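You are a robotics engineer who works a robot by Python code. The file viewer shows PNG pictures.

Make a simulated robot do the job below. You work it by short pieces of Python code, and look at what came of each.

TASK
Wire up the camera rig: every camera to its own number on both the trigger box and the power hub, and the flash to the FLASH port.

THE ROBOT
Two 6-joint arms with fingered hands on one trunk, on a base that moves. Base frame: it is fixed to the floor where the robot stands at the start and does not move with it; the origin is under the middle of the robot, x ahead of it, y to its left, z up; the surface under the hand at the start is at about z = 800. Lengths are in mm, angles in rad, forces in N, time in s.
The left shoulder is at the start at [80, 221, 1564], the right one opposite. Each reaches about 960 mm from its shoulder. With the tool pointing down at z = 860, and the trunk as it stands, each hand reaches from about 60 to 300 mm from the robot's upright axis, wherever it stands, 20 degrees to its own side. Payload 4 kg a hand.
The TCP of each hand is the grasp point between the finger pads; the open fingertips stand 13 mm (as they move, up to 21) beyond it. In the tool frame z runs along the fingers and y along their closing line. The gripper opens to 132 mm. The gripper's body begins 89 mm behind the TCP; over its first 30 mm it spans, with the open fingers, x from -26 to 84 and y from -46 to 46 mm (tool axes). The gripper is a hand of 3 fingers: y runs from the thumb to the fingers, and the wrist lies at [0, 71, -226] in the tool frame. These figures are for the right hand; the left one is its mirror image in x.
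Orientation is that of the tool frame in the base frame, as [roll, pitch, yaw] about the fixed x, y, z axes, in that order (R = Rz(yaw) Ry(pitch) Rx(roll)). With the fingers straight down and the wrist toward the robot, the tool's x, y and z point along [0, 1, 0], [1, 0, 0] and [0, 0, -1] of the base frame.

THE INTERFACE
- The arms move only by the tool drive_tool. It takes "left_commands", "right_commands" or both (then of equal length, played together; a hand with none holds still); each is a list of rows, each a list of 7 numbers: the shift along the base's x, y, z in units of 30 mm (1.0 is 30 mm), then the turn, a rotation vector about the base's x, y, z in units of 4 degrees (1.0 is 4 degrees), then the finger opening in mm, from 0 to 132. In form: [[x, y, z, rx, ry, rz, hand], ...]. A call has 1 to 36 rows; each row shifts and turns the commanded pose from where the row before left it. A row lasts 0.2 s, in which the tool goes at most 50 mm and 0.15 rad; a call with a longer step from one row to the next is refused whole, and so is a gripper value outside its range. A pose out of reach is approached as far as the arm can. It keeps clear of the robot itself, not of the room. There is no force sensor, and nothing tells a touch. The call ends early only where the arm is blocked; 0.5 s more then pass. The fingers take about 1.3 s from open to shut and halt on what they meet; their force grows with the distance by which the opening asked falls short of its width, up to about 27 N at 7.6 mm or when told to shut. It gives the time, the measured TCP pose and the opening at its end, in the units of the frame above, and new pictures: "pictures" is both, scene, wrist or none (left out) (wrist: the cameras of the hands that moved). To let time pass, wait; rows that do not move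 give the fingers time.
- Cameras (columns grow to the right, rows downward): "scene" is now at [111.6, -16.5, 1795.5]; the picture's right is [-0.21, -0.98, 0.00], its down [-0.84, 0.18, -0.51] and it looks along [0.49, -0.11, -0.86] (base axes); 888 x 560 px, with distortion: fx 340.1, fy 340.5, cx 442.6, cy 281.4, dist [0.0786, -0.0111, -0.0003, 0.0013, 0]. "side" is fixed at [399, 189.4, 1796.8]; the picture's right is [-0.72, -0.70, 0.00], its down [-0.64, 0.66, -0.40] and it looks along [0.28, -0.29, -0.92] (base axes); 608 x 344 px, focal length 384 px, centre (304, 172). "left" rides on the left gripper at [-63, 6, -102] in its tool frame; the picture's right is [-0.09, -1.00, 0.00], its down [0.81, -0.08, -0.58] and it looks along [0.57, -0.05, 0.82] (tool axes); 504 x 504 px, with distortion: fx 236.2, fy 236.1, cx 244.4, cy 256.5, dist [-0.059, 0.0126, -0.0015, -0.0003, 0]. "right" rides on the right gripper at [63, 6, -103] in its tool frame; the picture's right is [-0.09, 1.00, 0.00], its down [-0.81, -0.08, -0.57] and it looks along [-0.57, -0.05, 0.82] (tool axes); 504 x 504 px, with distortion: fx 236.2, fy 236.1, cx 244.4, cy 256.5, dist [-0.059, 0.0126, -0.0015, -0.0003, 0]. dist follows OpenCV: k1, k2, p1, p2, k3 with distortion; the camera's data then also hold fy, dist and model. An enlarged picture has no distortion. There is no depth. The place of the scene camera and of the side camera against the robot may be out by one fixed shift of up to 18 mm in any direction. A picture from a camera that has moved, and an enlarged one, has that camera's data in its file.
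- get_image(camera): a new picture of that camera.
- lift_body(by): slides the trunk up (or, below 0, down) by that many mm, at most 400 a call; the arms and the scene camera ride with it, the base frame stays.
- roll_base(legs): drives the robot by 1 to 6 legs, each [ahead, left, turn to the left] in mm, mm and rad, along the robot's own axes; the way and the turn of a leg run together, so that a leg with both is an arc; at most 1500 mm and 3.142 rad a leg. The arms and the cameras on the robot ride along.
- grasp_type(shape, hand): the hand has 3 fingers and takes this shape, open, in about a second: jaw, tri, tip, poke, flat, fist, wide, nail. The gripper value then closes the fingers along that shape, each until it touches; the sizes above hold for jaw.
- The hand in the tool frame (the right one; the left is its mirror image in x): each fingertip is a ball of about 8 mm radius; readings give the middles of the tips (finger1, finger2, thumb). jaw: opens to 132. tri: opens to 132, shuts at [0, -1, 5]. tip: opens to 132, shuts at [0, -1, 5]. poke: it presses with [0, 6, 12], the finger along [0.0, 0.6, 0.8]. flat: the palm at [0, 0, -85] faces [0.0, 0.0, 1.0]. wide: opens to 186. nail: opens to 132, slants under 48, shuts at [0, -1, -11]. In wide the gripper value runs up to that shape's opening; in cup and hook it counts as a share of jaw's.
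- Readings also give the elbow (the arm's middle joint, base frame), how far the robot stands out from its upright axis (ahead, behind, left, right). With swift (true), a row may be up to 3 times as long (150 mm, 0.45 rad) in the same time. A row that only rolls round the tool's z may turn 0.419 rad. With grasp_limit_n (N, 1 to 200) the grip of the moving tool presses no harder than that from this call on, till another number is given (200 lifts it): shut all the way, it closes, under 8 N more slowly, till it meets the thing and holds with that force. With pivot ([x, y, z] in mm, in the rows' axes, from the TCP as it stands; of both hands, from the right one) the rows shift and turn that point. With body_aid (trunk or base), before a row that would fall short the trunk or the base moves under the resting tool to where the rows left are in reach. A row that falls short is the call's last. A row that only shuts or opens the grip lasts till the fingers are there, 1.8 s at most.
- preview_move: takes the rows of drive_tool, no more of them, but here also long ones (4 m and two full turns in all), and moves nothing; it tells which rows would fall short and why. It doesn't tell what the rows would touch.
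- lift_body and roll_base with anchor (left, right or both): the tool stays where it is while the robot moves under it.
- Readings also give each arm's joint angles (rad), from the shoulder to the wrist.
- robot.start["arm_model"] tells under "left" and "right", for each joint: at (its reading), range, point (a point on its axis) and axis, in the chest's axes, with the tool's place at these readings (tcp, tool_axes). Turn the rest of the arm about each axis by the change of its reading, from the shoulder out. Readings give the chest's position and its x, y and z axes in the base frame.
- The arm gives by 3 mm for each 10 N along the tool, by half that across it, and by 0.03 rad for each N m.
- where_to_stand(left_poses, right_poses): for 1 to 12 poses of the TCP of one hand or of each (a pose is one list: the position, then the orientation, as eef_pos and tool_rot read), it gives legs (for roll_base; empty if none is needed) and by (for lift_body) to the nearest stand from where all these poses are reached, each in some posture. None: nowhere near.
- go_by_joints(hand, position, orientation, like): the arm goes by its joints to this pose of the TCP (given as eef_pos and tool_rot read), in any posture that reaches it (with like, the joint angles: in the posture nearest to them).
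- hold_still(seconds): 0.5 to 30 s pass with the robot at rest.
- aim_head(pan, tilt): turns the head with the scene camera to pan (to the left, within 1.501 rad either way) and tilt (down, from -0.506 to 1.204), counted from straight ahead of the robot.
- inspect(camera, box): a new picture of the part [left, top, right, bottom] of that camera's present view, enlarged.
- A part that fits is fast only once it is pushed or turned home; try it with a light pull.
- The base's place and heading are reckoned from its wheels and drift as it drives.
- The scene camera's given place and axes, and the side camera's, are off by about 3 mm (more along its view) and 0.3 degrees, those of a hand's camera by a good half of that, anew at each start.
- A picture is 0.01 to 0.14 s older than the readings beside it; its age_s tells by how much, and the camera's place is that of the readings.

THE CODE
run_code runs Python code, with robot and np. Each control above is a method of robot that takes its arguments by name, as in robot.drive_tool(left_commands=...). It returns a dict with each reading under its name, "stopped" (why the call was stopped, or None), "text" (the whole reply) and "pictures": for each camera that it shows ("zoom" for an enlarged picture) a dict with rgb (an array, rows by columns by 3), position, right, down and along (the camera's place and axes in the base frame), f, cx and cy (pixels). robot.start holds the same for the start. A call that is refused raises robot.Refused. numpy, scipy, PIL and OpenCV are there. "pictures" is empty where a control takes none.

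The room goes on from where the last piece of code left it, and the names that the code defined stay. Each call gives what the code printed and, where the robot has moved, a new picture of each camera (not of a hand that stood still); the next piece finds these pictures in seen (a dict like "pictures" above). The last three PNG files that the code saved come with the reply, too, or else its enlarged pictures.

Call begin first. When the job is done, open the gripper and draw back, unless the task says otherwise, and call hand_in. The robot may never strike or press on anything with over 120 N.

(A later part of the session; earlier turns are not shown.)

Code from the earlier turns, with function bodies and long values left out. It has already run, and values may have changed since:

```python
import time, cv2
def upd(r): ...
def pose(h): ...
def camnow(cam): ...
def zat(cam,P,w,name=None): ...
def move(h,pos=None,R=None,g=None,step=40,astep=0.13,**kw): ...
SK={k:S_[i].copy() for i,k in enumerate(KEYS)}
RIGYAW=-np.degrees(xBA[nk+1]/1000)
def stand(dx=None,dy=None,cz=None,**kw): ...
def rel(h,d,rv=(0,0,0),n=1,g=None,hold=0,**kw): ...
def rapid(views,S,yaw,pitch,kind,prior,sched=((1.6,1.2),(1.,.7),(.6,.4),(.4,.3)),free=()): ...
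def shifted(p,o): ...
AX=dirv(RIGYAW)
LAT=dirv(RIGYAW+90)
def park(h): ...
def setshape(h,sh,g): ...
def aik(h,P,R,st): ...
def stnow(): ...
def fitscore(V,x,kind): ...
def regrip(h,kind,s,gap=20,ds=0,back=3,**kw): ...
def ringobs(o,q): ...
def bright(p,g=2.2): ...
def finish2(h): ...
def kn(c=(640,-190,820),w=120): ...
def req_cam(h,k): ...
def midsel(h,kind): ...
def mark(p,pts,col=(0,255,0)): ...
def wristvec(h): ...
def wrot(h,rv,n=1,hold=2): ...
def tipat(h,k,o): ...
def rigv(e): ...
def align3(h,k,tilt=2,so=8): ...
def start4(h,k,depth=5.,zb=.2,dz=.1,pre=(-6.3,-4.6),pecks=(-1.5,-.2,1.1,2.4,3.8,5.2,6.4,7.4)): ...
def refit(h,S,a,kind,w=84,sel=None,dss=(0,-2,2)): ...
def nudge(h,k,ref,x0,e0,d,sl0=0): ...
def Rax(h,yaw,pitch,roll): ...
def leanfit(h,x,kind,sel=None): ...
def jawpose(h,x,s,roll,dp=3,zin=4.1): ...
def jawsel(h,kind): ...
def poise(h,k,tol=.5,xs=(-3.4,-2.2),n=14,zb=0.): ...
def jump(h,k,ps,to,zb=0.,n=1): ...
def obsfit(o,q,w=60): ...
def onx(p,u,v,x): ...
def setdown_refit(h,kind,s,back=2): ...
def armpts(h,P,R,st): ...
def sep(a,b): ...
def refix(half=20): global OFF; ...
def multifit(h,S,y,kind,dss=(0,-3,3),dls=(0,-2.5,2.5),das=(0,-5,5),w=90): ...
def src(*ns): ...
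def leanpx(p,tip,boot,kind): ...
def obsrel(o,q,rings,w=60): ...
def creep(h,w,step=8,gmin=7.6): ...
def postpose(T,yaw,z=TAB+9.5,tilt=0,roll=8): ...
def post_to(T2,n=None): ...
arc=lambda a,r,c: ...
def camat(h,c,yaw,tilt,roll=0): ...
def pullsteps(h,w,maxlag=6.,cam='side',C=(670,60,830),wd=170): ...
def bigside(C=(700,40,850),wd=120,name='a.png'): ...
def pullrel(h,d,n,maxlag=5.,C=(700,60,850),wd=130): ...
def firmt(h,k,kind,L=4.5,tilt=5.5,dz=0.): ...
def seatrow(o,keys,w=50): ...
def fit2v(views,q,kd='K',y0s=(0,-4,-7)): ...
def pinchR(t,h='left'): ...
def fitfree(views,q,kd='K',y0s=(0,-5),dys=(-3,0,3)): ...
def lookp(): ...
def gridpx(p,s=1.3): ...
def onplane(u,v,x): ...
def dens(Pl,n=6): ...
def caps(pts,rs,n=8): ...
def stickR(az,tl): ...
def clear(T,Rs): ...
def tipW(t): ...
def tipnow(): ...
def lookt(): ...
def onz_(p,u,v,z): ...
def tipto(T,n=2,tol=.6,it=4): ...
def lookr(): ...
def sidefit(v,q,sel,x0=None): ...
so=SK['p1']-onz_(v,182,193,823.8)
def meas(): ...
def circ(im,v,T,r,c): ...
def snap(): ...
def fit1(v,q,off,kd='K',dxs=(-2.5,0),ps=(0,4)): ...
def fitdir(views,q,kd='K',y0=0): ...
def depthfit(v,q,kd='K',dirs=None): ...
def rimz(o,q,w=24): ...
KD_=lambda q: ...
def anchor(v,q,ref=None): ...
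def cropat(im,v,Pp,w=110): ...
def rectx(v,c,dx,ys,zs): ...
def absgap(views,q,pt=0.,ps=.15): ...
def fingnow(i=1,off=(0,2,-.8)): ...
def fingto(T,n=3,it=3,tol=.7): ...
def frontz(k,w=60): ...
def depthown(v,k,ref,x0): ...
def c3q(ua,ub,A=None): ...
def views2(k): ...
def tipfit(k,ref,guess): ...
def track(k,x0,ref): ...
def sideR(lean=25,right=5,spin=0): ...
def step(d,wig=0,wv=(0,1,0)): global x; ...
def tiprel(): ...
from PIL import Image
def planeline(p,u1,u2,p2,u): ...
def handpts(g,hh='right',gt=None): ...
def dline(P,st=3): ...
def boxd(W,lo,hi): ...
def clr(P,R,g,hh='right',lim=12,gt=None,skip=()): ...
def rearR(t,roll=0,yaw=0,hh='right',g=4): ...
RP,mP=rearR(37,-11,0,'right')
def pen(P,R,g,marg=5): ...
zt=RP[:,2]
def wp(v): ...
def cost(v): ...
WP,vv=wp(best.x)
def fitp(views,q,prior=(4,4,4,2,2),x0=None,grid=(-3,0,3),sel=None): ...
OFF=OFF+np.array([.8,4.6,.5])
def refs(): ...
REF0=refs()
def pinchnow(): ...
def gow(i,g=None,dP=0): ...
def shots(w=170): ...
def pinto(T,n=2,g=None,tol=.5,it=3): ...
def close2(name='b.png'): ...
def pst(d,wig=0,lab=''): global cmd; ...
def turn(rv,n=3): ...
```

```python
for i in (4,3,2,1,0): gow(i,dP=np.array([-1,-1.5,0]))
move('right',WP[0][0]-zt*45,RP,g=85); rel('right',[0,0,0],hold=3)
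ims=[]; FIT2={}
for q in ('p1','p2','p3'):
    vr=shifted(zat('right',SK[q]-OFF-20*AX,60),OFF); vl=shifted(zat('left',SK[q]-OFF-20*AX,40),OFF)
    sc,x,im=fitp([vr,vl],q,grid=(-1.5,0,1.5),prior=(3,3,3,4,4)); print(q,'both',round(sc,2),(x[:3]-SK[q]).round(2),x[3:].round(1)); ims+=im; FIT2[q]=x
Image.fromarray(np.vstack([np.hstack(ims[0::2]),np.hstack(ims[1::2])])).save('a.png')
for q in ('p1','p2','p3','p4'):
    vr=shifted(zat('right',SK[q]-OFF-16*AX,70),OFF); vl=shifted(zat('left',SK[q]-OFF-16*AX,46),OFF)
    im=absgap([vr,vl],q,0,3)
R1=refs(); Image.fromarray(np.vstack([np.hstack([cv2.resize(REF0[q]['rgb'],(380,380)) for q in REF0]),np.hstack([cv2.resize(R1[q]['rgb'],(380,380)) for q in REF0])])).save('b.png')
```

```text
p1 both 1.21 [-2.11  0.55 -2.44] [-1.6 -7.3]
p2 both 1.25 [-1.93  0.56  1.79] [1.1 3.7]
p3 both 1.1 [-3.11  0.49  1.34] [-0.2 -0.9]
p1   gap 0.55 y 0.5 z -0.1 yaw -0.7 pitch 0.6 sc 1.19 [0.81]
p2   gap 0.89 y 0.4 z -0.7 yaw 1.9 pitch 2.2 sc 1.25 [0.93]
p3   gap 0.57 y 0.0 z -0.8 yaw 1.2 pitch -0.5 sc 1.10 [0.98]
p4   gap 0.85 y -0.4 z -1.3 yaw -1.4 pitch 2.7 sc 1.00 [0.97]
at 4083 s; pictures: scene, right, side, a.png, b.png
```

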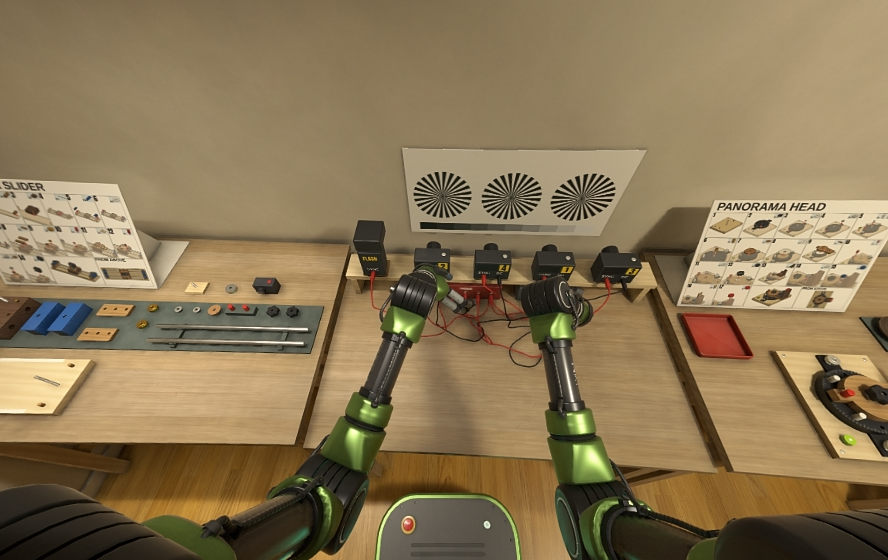

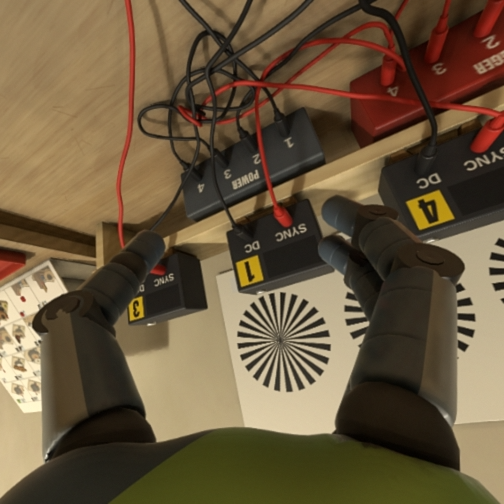

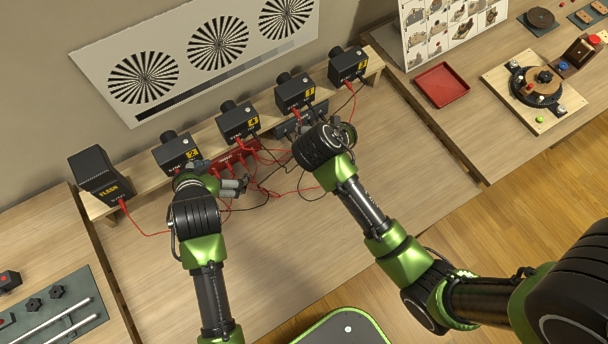

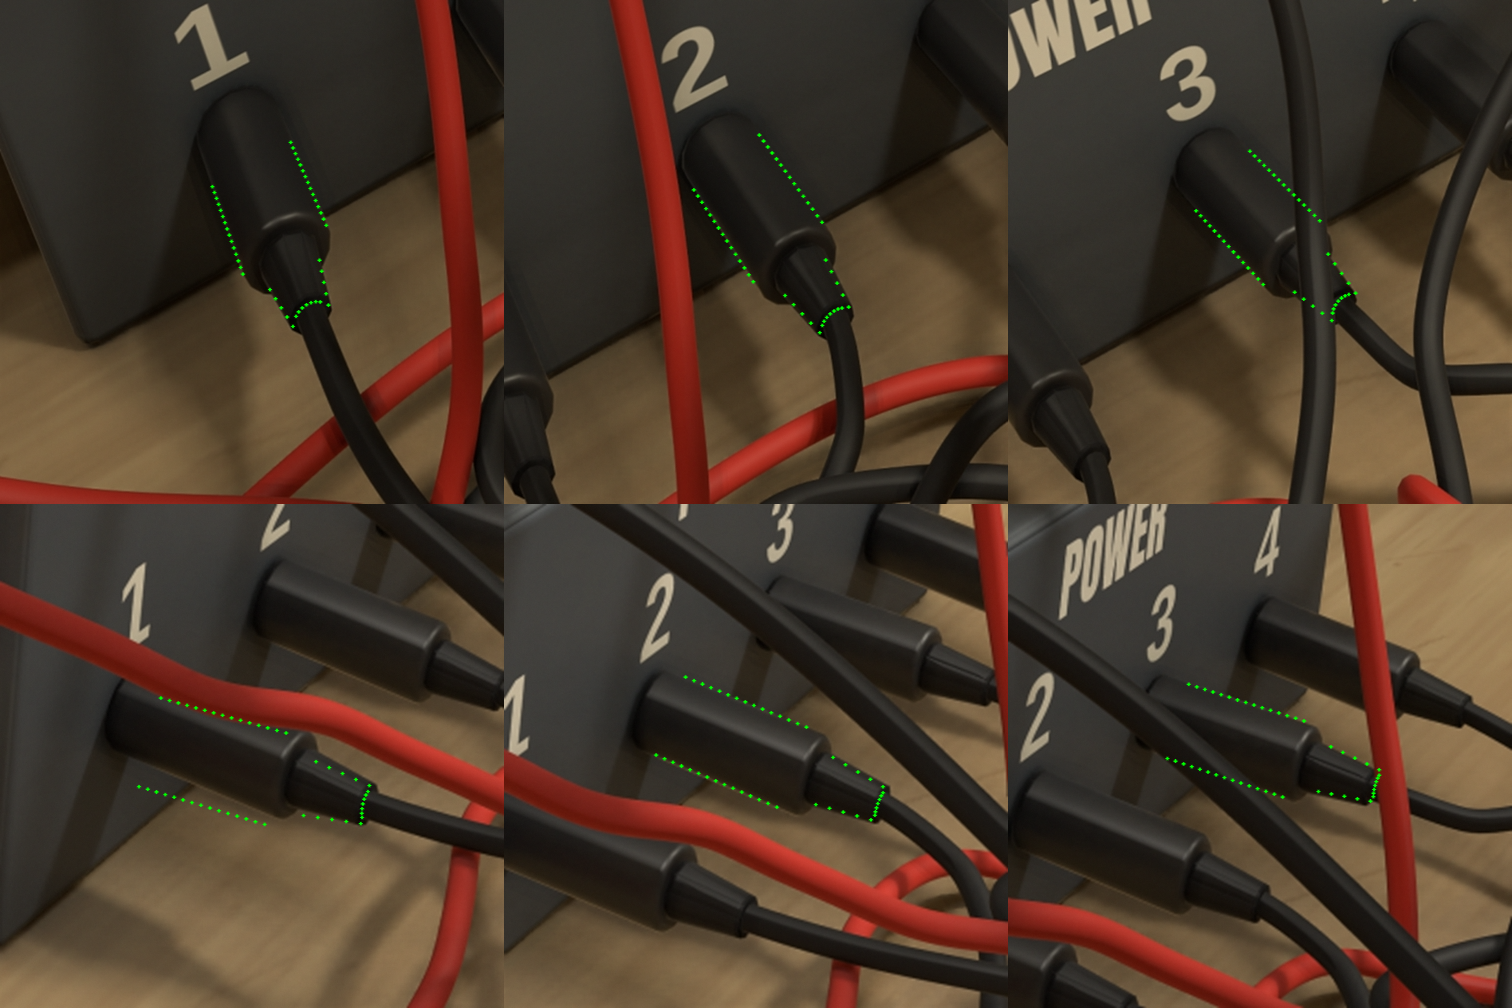

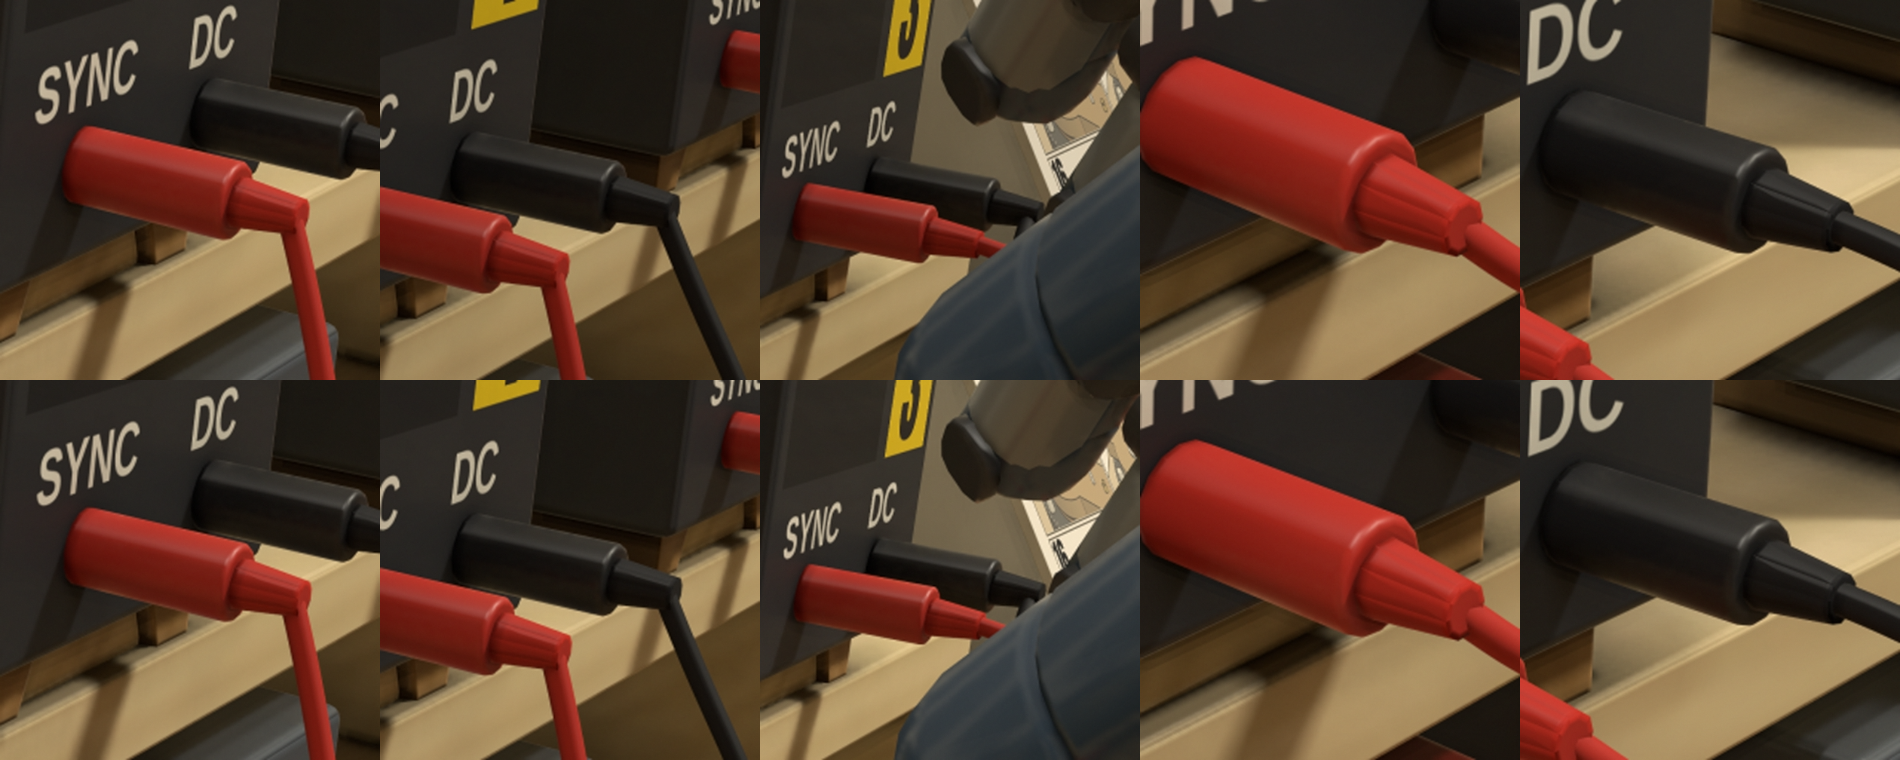

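```python
rel('right',[-60,-20,50],n=3); park('right')
rel('left',[-60,40,60],n=3); park('left')
setshape('right','jaw',110); setshape('left','jaw',110)
upd(robot.hold_still(seconds=5.))
print(pose('left')[0],pose('right')[0],so)
a=zat('scene',np.array([760,20,860]),330,'a.png'); b=zat('side',np.array([740,20,860])-so,350,'b.png')
```

```text
[ 600.25  577.01 1090.6 ] [ 598.61 -267.84 1092.2 ] [ 10.67 -22.7   -0.  ]
at 4097 s; pictures: scene, right, left, side, a.png, b.png
```

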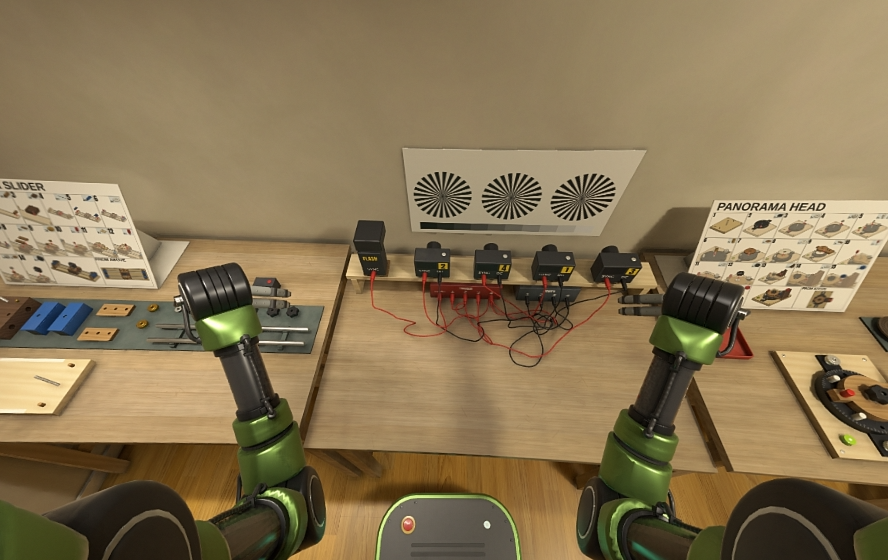

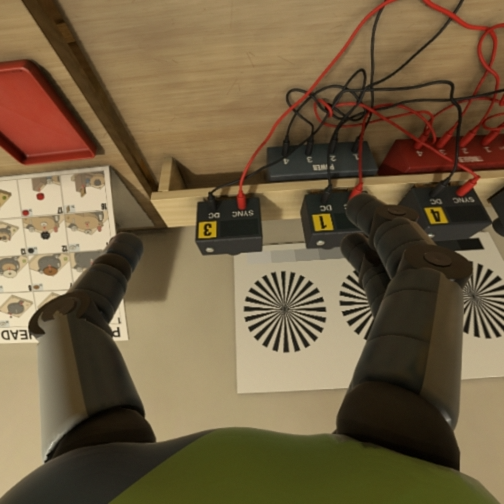

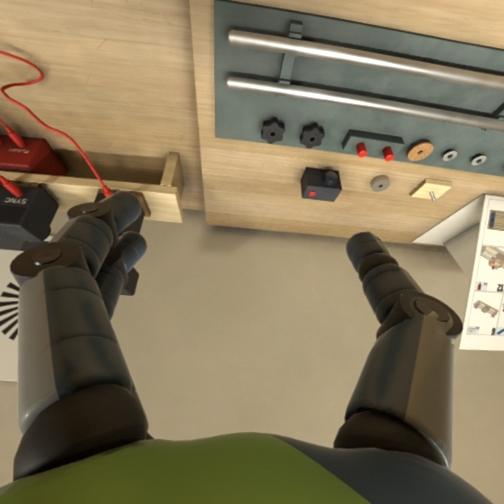

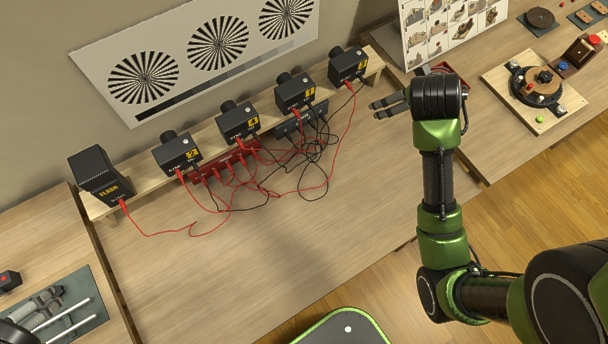

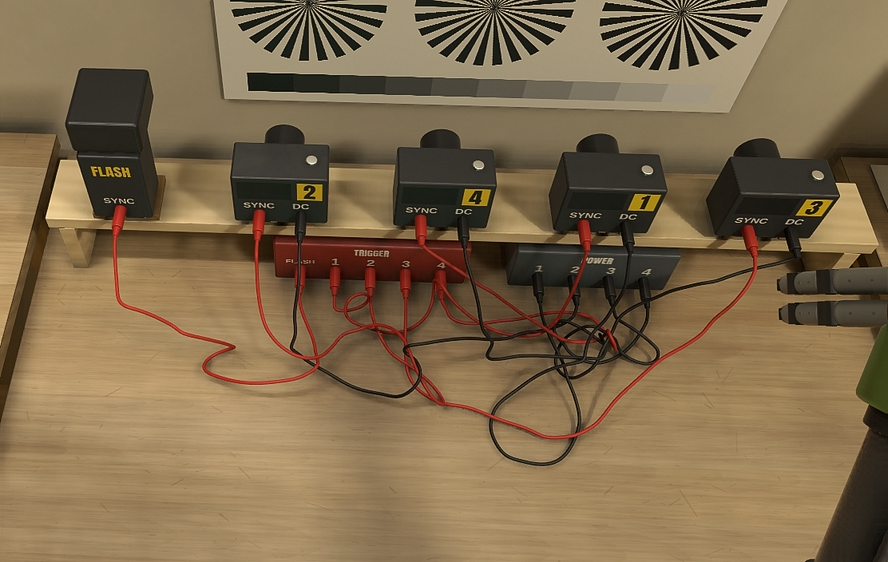

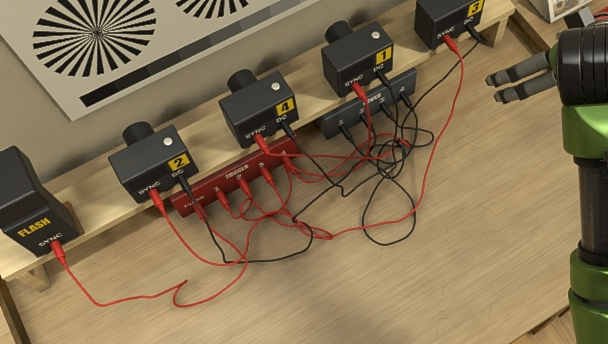

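```python
tiles=[]
for q in SK:
    v1=shifted(zat('scene',SK[q]-OFF-14*AX,44),OFF); v2=shifted(zat('side',SK[q]-so-14*AX,38),so)
    try: im=absgap([v1,v2],q,1.,.05)
    except Exception as e: print(q,'err',e)
    t=cv2.resize(v2['rgb'],(400,226)); t=np.clip((t/255.)**.8*255*1.15,0,255).astype(np.uint8).copy(); cv2.putText(t,q,(6,22),0,.7,(255,255,0),2); tiles.append(t)
tiles+=[tiles[0]*0]*2
Image.fromarray(np.vstack([np.hstack(tiles[i:i+4]) for i in range(0,20,4)])).save('a.png')
```

```text
Fs   gap 4.66 y -2.6 z 9.2 yaw -0.5 pitch 1.0 sc 1.46 [0.79]
c2s  gap 2.07 y -0.8 z 4.6 yaw 0.3 pitch 1.0 sc 1.44 [0.83]
c2d  gap 4.34 y -0.8 z 7.2 yaw -0.5 pitch 1.0 sc 1.32 [0.95]
c4s  gap 0.91 y -0.5 z 3.4 yaw 0.4 pitch 1.0 sc 1.39 [0.86]
c4d  gap 0.67 y -0.6 z 1.3 yaw -0.4 pitch 1.0 sc 1.23 [0.96]
c1s  gap -1.02 y -1.0 z 0.3 yaw 0.5 pitch 1.0 sc 1.29 [0.87]
c1d  gap -3.59 y -4.0 z -8.7 yaw -0.0 pitch 1.0 sc 1.07 [0.95]
c3s  gap -3.92 y -3.7 z -4.4 yaw 0.6 pitch 1.0 sc 1.34 [0.82]
c3d  gap -1.59 y -4.4 z -6.1 yaw -0.7 pitch 1.0 sc 1.18 [0.94]
tF   gap 0.74 y -1.1 z 3.3 yaw 0.6 pitch 1.0 sc 1.19 [0.75]
t1   gap 3.14 y -1.7 z 6.2 yaw -0.3 pitch 1.0 sc 1.48 [0.99]
t2   gap 0.62 y -1.5 z 2.2 yaw 0.4 pitch 1.0 sc 1.28 [0.99]
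t3   gap 0.59 y -1.5 z 0.6 yaw -0.1 pitch 1.0 sc 1.47 [0.98]
t4   gap 1.27 y -1.1 z 2.5 yaw 0.1 pitch 1.0 sc 1.43 [0.79]
p1   gap -2.58 y -2.8 z -4.9 yaw -0.4 pitch 1.0 sc 1.36 [0.98]
p2   gap -0.50 y -2.9 z -3.1 yaw 0.4 pitch 1.0 sc 1.29 [0.96]
p3   gap -0.35 y -2.0 z -0.7 yaw 0.4 pitch 1.0 sc 1.12 [0.98]
p4   gap -6.15 y -6.0 z -13.4 yaw -1.8 pitch 1.0 sc 1.08 [0.98]
at 4097 s; pictures: a.png
```

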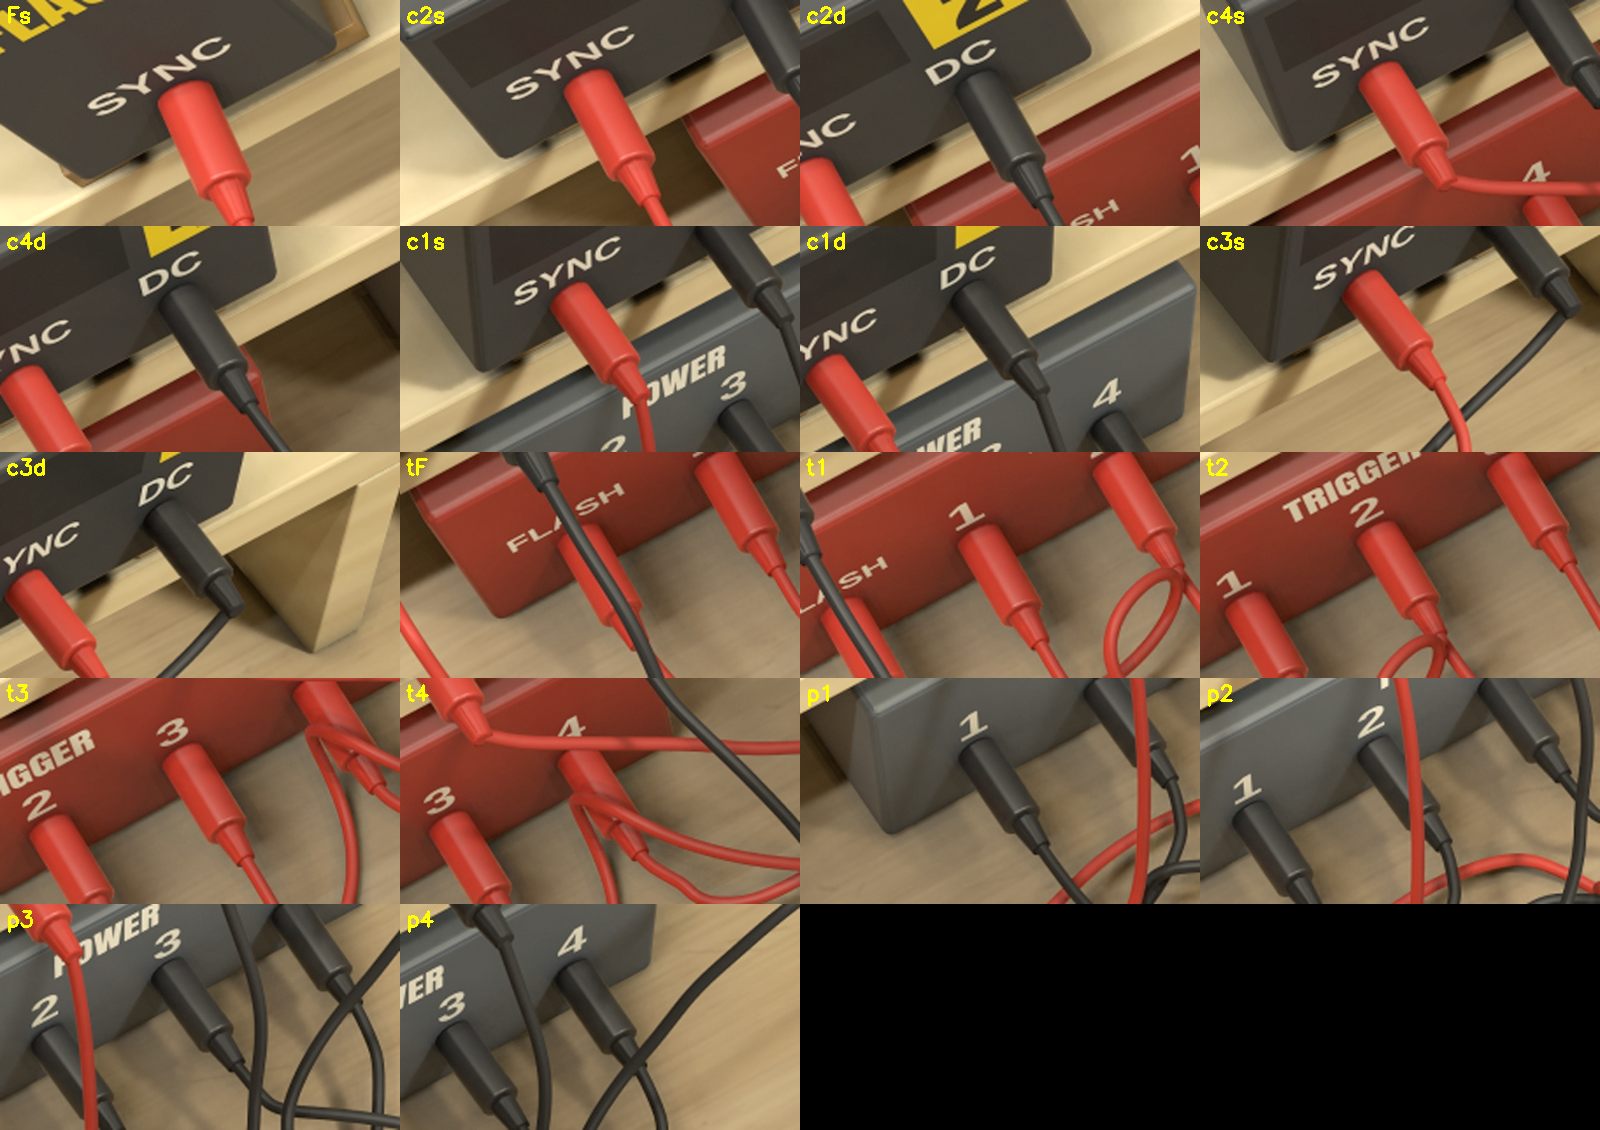

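```python
stand(95,-190,1420)
for q in SK:
    v1=shifted(zat('scene',SK[q]-OFF-14*AX,44),OFF); v2=shifted(zat('side',SK[q]-so-14*AX,38),so)
    try: im=absgap([v1,v2],q,1. if q!='p4' else 2.,.05)
    except Exception as e: print(q,'err',e)
```

```text
base [  99.97 -191.81    0.03] chest [ 104.62 -193.12 1422.2 ]
Fs   gap 0.94 y -0.6 z 2.0 yaw -0.0 pitch 1.0 sc 0.93 [0.75]
c2s  gap 0.20 y -0.8 z 2.1 yaw 0.4 pitch 1.0 sc 1.47 [0.8]
c2d  gap 1.56 y -0.5 z 2.3 yaw 0.2 pitch 1.0 sc 1.33 [0.94]
c4s  gap 2.39 y -0.7 z 2.2 yaw 0.6 pitch 1.0 sc 1.41 [0.84]
c4d  gap 0.90 y -0.3 z 2.7 yaw 1.0 pitch 1.0 sc 1.20 [0.95]
c1s  gap 0.22 y -0.2 z 2.4 yaw 0.3 pitch 1.0 sc 1.30 [0.87]
c1d  gap 0.50 y -0.2 z 2.5 yaw 0.1 pitch 1.0 sc 1.04 [0.95]
c3s  gap 0.27 y -0.0 z 2.0 yaw 0.5 pitch 1.0 sc 1.36 [0.83]
c3d  gap 0.73 y 0.0 z 1.9 yaw -1.0 pitch 1.0 sc 1.14 [0.94]
tF   gap 0.24 y -1.1 z 2.8 yaw 0.4 pitch 1.0 sc 1.26 [0.75]
t1   gap 0.47 y -2.0 z 1.0 yaw 0.4 pitch 1.0 sc 1.46 [0.99]
t2   gap -0.22 y -1.6 z 0.9 yaw -0.0 pitch 1.0 sc 1.35 [0.98]
t3   gap 0.71 y -1.1 z 1.0 yaw -0.1 pitch 1.0 sc 1.41 [0.98]
t4   gap 0.43 y -0.3 z 1.1 yaw 1.4 pitch 1.0 sc 1.37 [0.85]
p1   gap 0.32 y 0.6 z 0.9 yaw -0.1 pitch 1.0 sc 1.31 [0.98]
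p2   gap 1.16 y 0.6 z 0.2 yaw 1.7 pitch 1.0 sc 1.32 [0.97]
p3   gap 0.53 y 1.0 z 1.1 yaw 0.9 pitch 1.0 sc 1.32 [0.98]
p4   gap 2.10 y 1.3 z -0.2 yaw -0.6 pitch 2.0 sc 1.23 [0.98]
at 4102 s; pictures: scene, right, left, side, 7160_zoom.png, 7162_zoom.png, 7164_zoom.png
```

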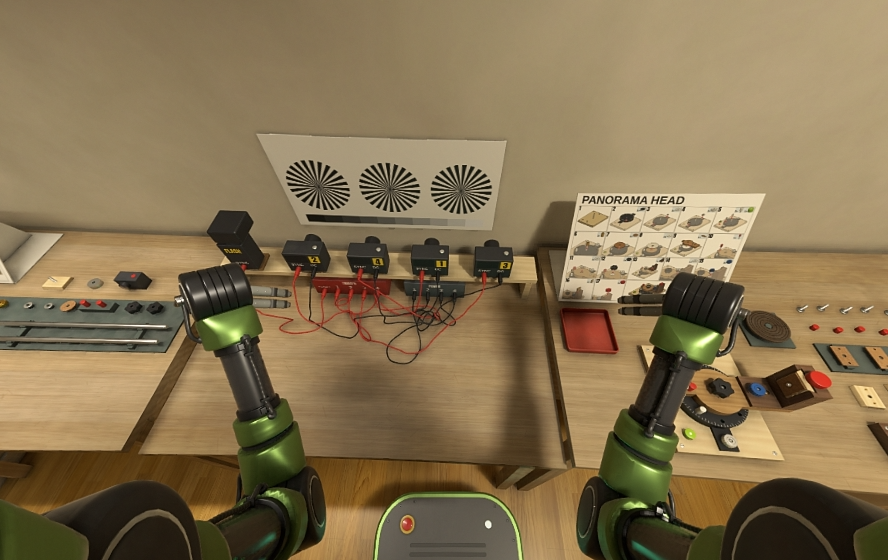

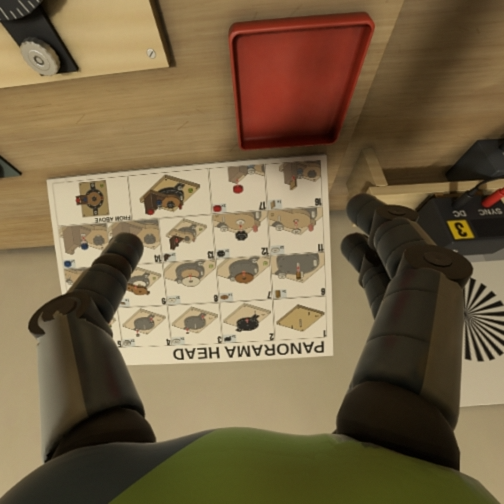

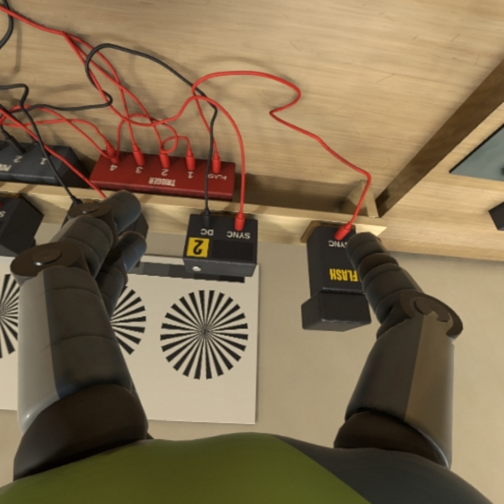

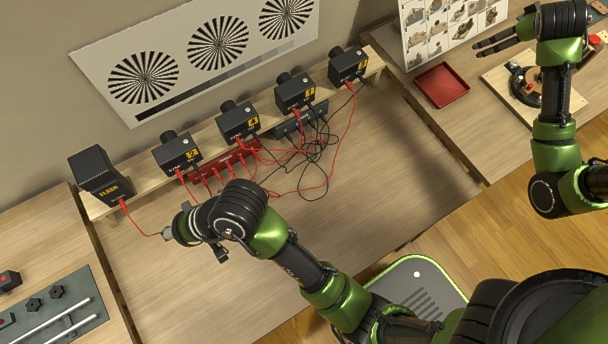

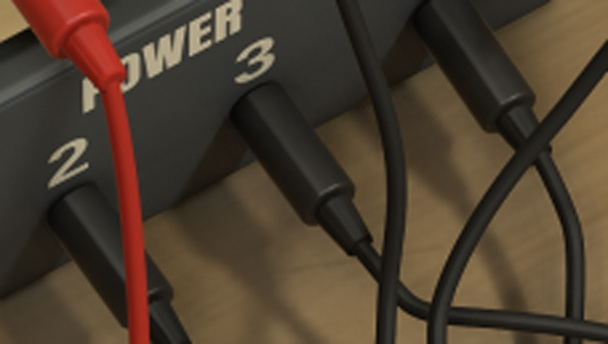

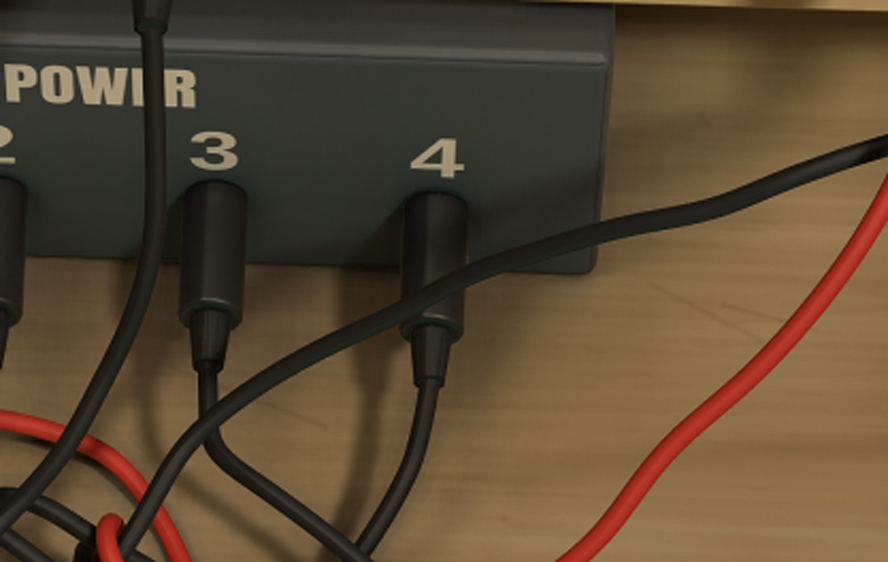

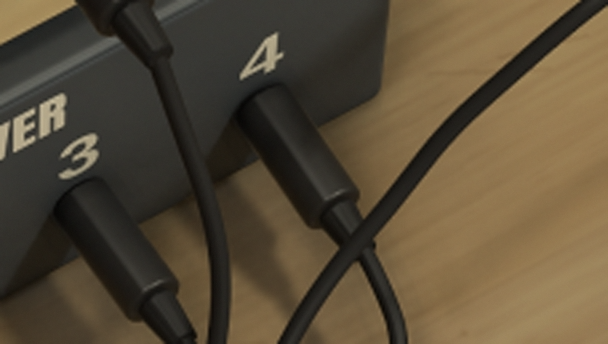

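```python
Pl,Rl=camat('left',(610,290,1050),-48,38); Pr,Rr=camat('right',(600,-190,1050),48,38)
print(Pl.round(),Pr.round(),aik('left',Pl,Rl,stnow())[0],aik('right',Pr,Rr,stnow())[0],sep(armpts('left',Pl,Rl,stnow()),armpts('right',Pr,Rr,stnow())))
```

```text
[ 691.  211. 1008.] [ 682. -109. 1007.] 0.29407654165486363 0.4428102226188725 375.23007037527077
at 4102 s; pictures: none, as the robot has not moved
```

```python
move('left',Pl+[-40,0,50],Rl); move('left',Pl,Rl); move('right',Pr+[-50,0,70],Rr); move('right',Pr,Rr)
rel('left',[0,0,0],hold=2)
ims=[]
for q in ('c4s','c4d'):
    vl=shifted(zat('left',SK[q]-OFF-16*AX,64),OFF); vr=shifted(zat('right',SK[q]-OFF-16*AX,64),OFF)
    ims+=absgap([vl,vr],q,1,3)
Image.fromarray(np.vstack([np.hstack(ims[:2]),np.hstack(ims[2:])])).save('a.png')
Image.fromarray(np.hstack([rimz(c_,q,22) for q in ('c4s',) for c_ in ('left','right')]+[rimz('left','c1s',16)])).save('b.png')
```

```text
c4s  gap 1.21 y 0.1 z 1.0 yaw -0.5 pitch 0.3 sc 1.37 [0.96]
c4d  gap 0.38 y -0.3 z 1.3 yaw 0.0 pitch 0.0 sc 1.26 [0.97]
at 4111 s; pictures: scene, right, left, side, a.png, b.png
```

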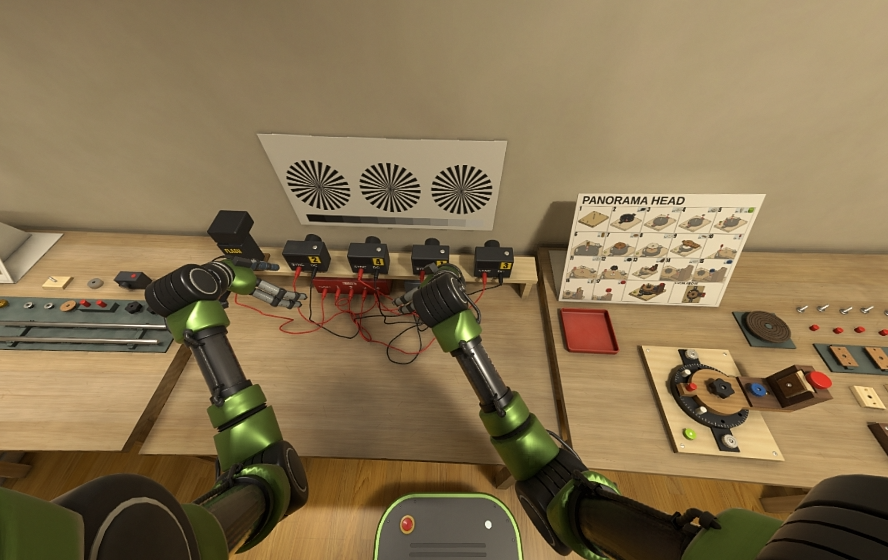

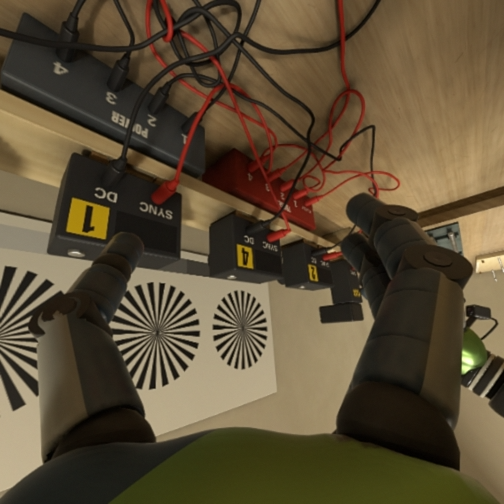

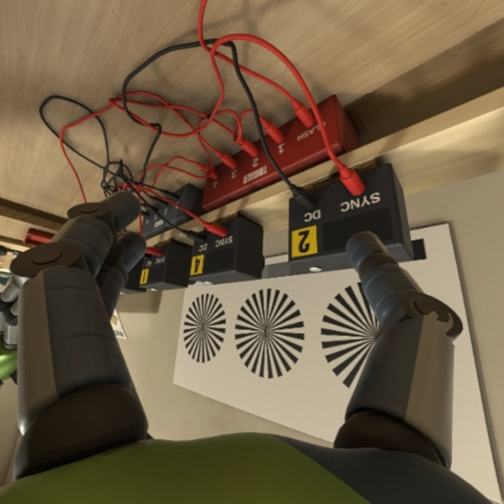

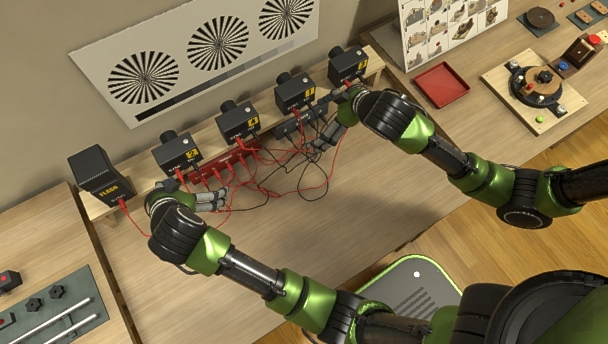

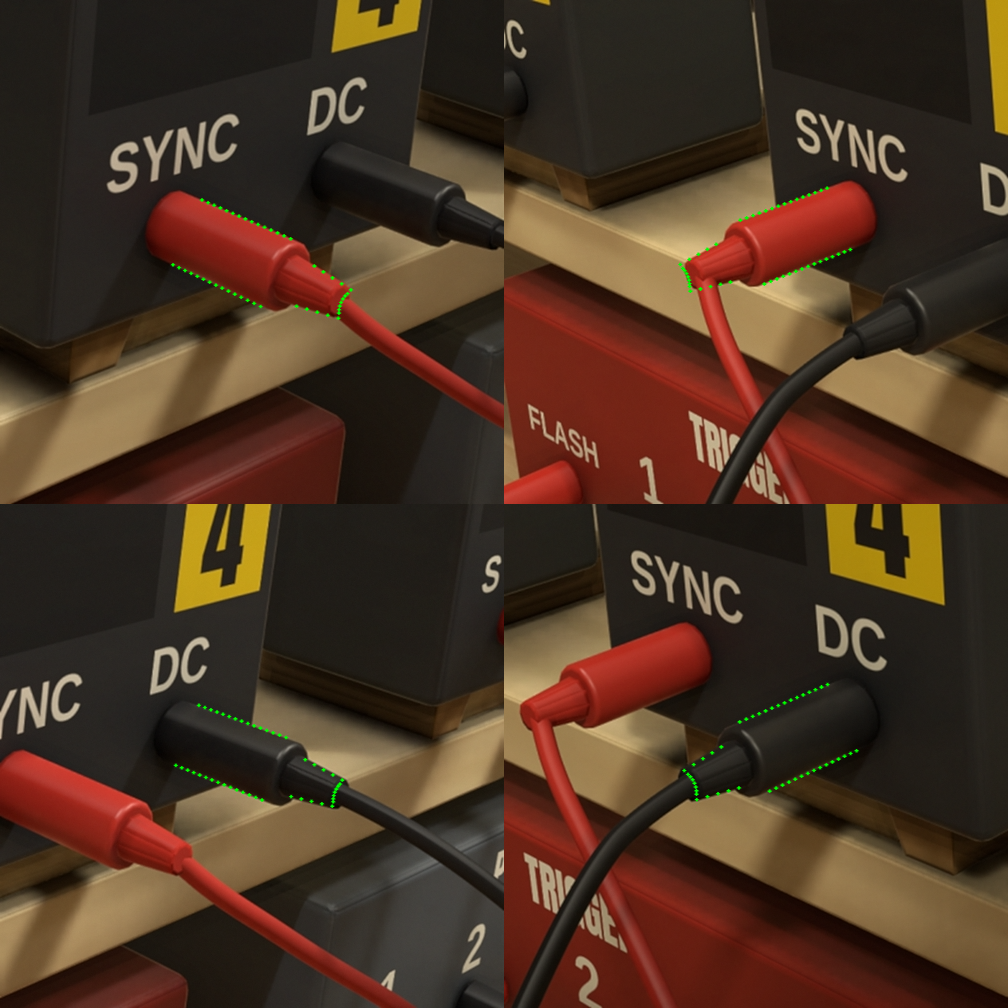

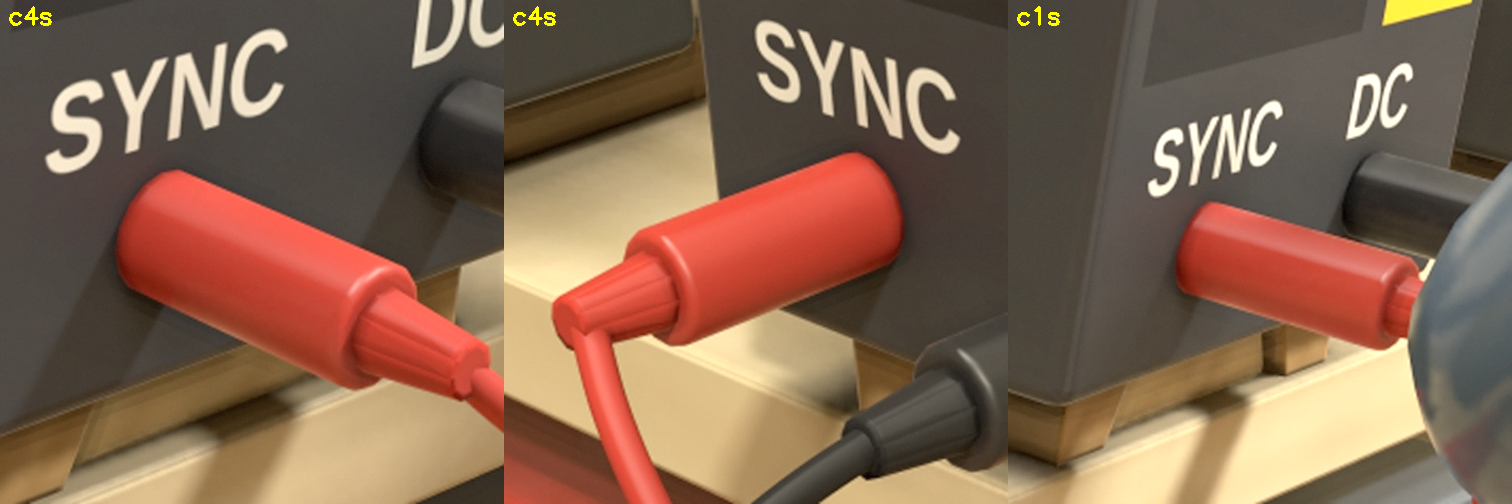

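```python
ims=[]
for q in ('c4s','c2s','c1s'):
    dl=np.linalg.norm(camnow('left')['position']-SK[q]); dr=np.linalg.norm(camnow('right')['position']-SK[q])
    vl=shifted(zat('left',SK[q]-OFF-12*AX,min(120,64*300/dl)),OFF); vr=shifted(zat('right',SK[q]-OFF-12*AX,min(120,64*300/dr)),OFF)
    a_,ref=anchor(vl,q); b_,c_=anchor(vr,q,ref)
    sel=[('body',1,-2,-20),('body',-1,-2,-20),('front',[-60,-45,-30,-15,0,15,30,45,60])]; best=None
    for dz in (-1,1,3):
        VS=[(a_,sel),(b_,sel)]; x,qq,im=rapid(VS,SK[q]+[0,0,dz],RIGYAW,0,'R',[3,3,3,3,3],sched=((2,1.5),(1.2,.9),(.6,.45),(.4,.3))); sc=fitscore(VS,x,'R').mean()
        if best is None or sc>best[0]: best=(sc,x,im)
    sc,x,im=best; e=x[:3]-SK[q]; print(q,'gap %.2f y %.1f z %.1f yaw %.1f pitch %.1f'%(-e@AX,e@LAT,e[2],x[3]-RIGYAW,x[4]),round(sc,2),round(c_,2)); ims+=im
Image.fromarray(np.vstack([np.hstack(ims[0::2]),np.hstack(ims[1::2])])).save('a.png')
```

```text
c4s gap 0.27 y 0.0 z 1.2 yaw -0.2 pitch 0.2 1.0 0.95
c2s gap 0.09 y -0.2 z 1.1 yaw -0.6 pitch -0.3 1.0 0.95
c1s gap 0.08 y 0.0 z 1.1 yaw -0.3 pitch 0.0 1.0 0.94
at 4111 s; pictures: a.png
```

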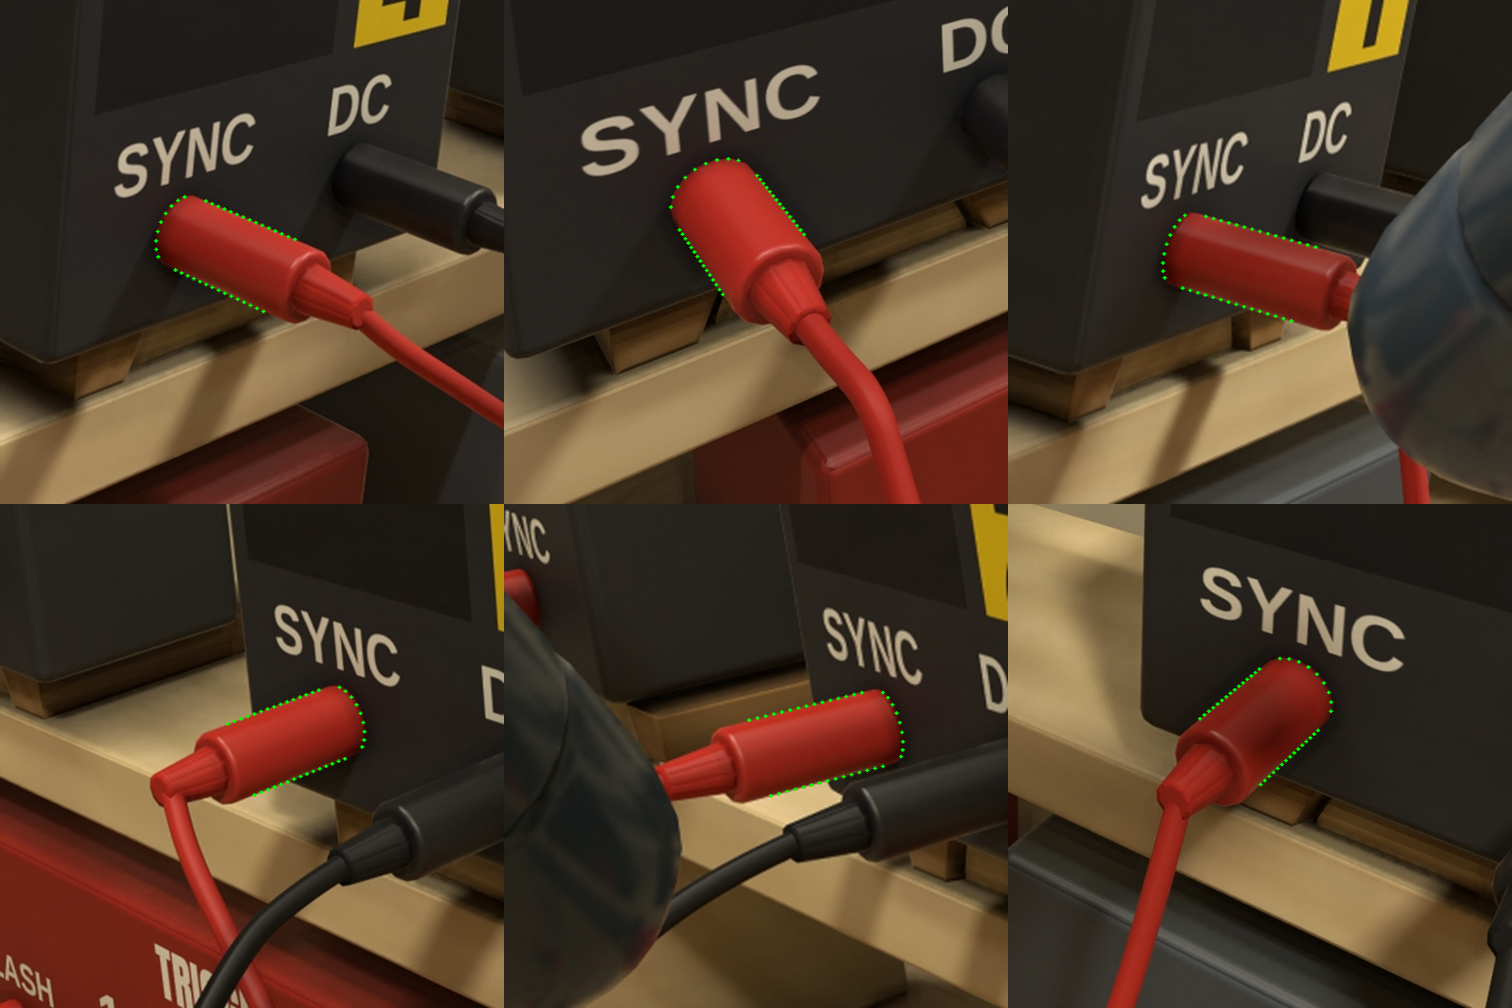

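```python
Pr2,Rr2=camat('right',(600,-430,975),50,42); print(Pr2.round(),aik('right',Pr2,Rr2,stnow())[0])
move('right',[620,-300,1060],Rr2); move('right',Pr2,Rr2,g=110); rel('right',[0,0,0],hold=3)
ims=[]
for q in ('p1','p2','p3','p4'):
    vr=shifted(zat('right',SK[q]-OFF-16*AX,56),OFF); vs=shifted(zat('scene',SK[q]-OFF-14*AX,44),OFF); vd=shifted(zat('side',SK[q]-so-14*AX,38),so)
    im=absgap([vs,vr,vd],q,1,3); ims.append(cv2.resize(rimz('right',q,22),(480,480)))
Image.fromarray(np.hstack(ims)).save('a.png')
```

```text
[ 680. -344.  941.] 0.18082521304004573
p1   gap 0.36 y 0.6 z 0.0 yaw -0.2 pitch -0.1 sc 1.28 [0.7  0.98]
p2   gap 0.96 y 0.5 z -0.5 yaw 1.6 pitch 0.7 sc 1.31 [0.52 0.97]
p3   gap 0.60 y 0.8 z -0.4 yaw 0.5 pitch -1.2 sc 1.29 [0.98 0.98]
p4   gap 0.95 y 1.0 z -1.0 yaw -0.9 pitch 2.1 sc 1.15 [0.99 0.98]
at 4115 s; pictures: scene, right, side, a.png
```

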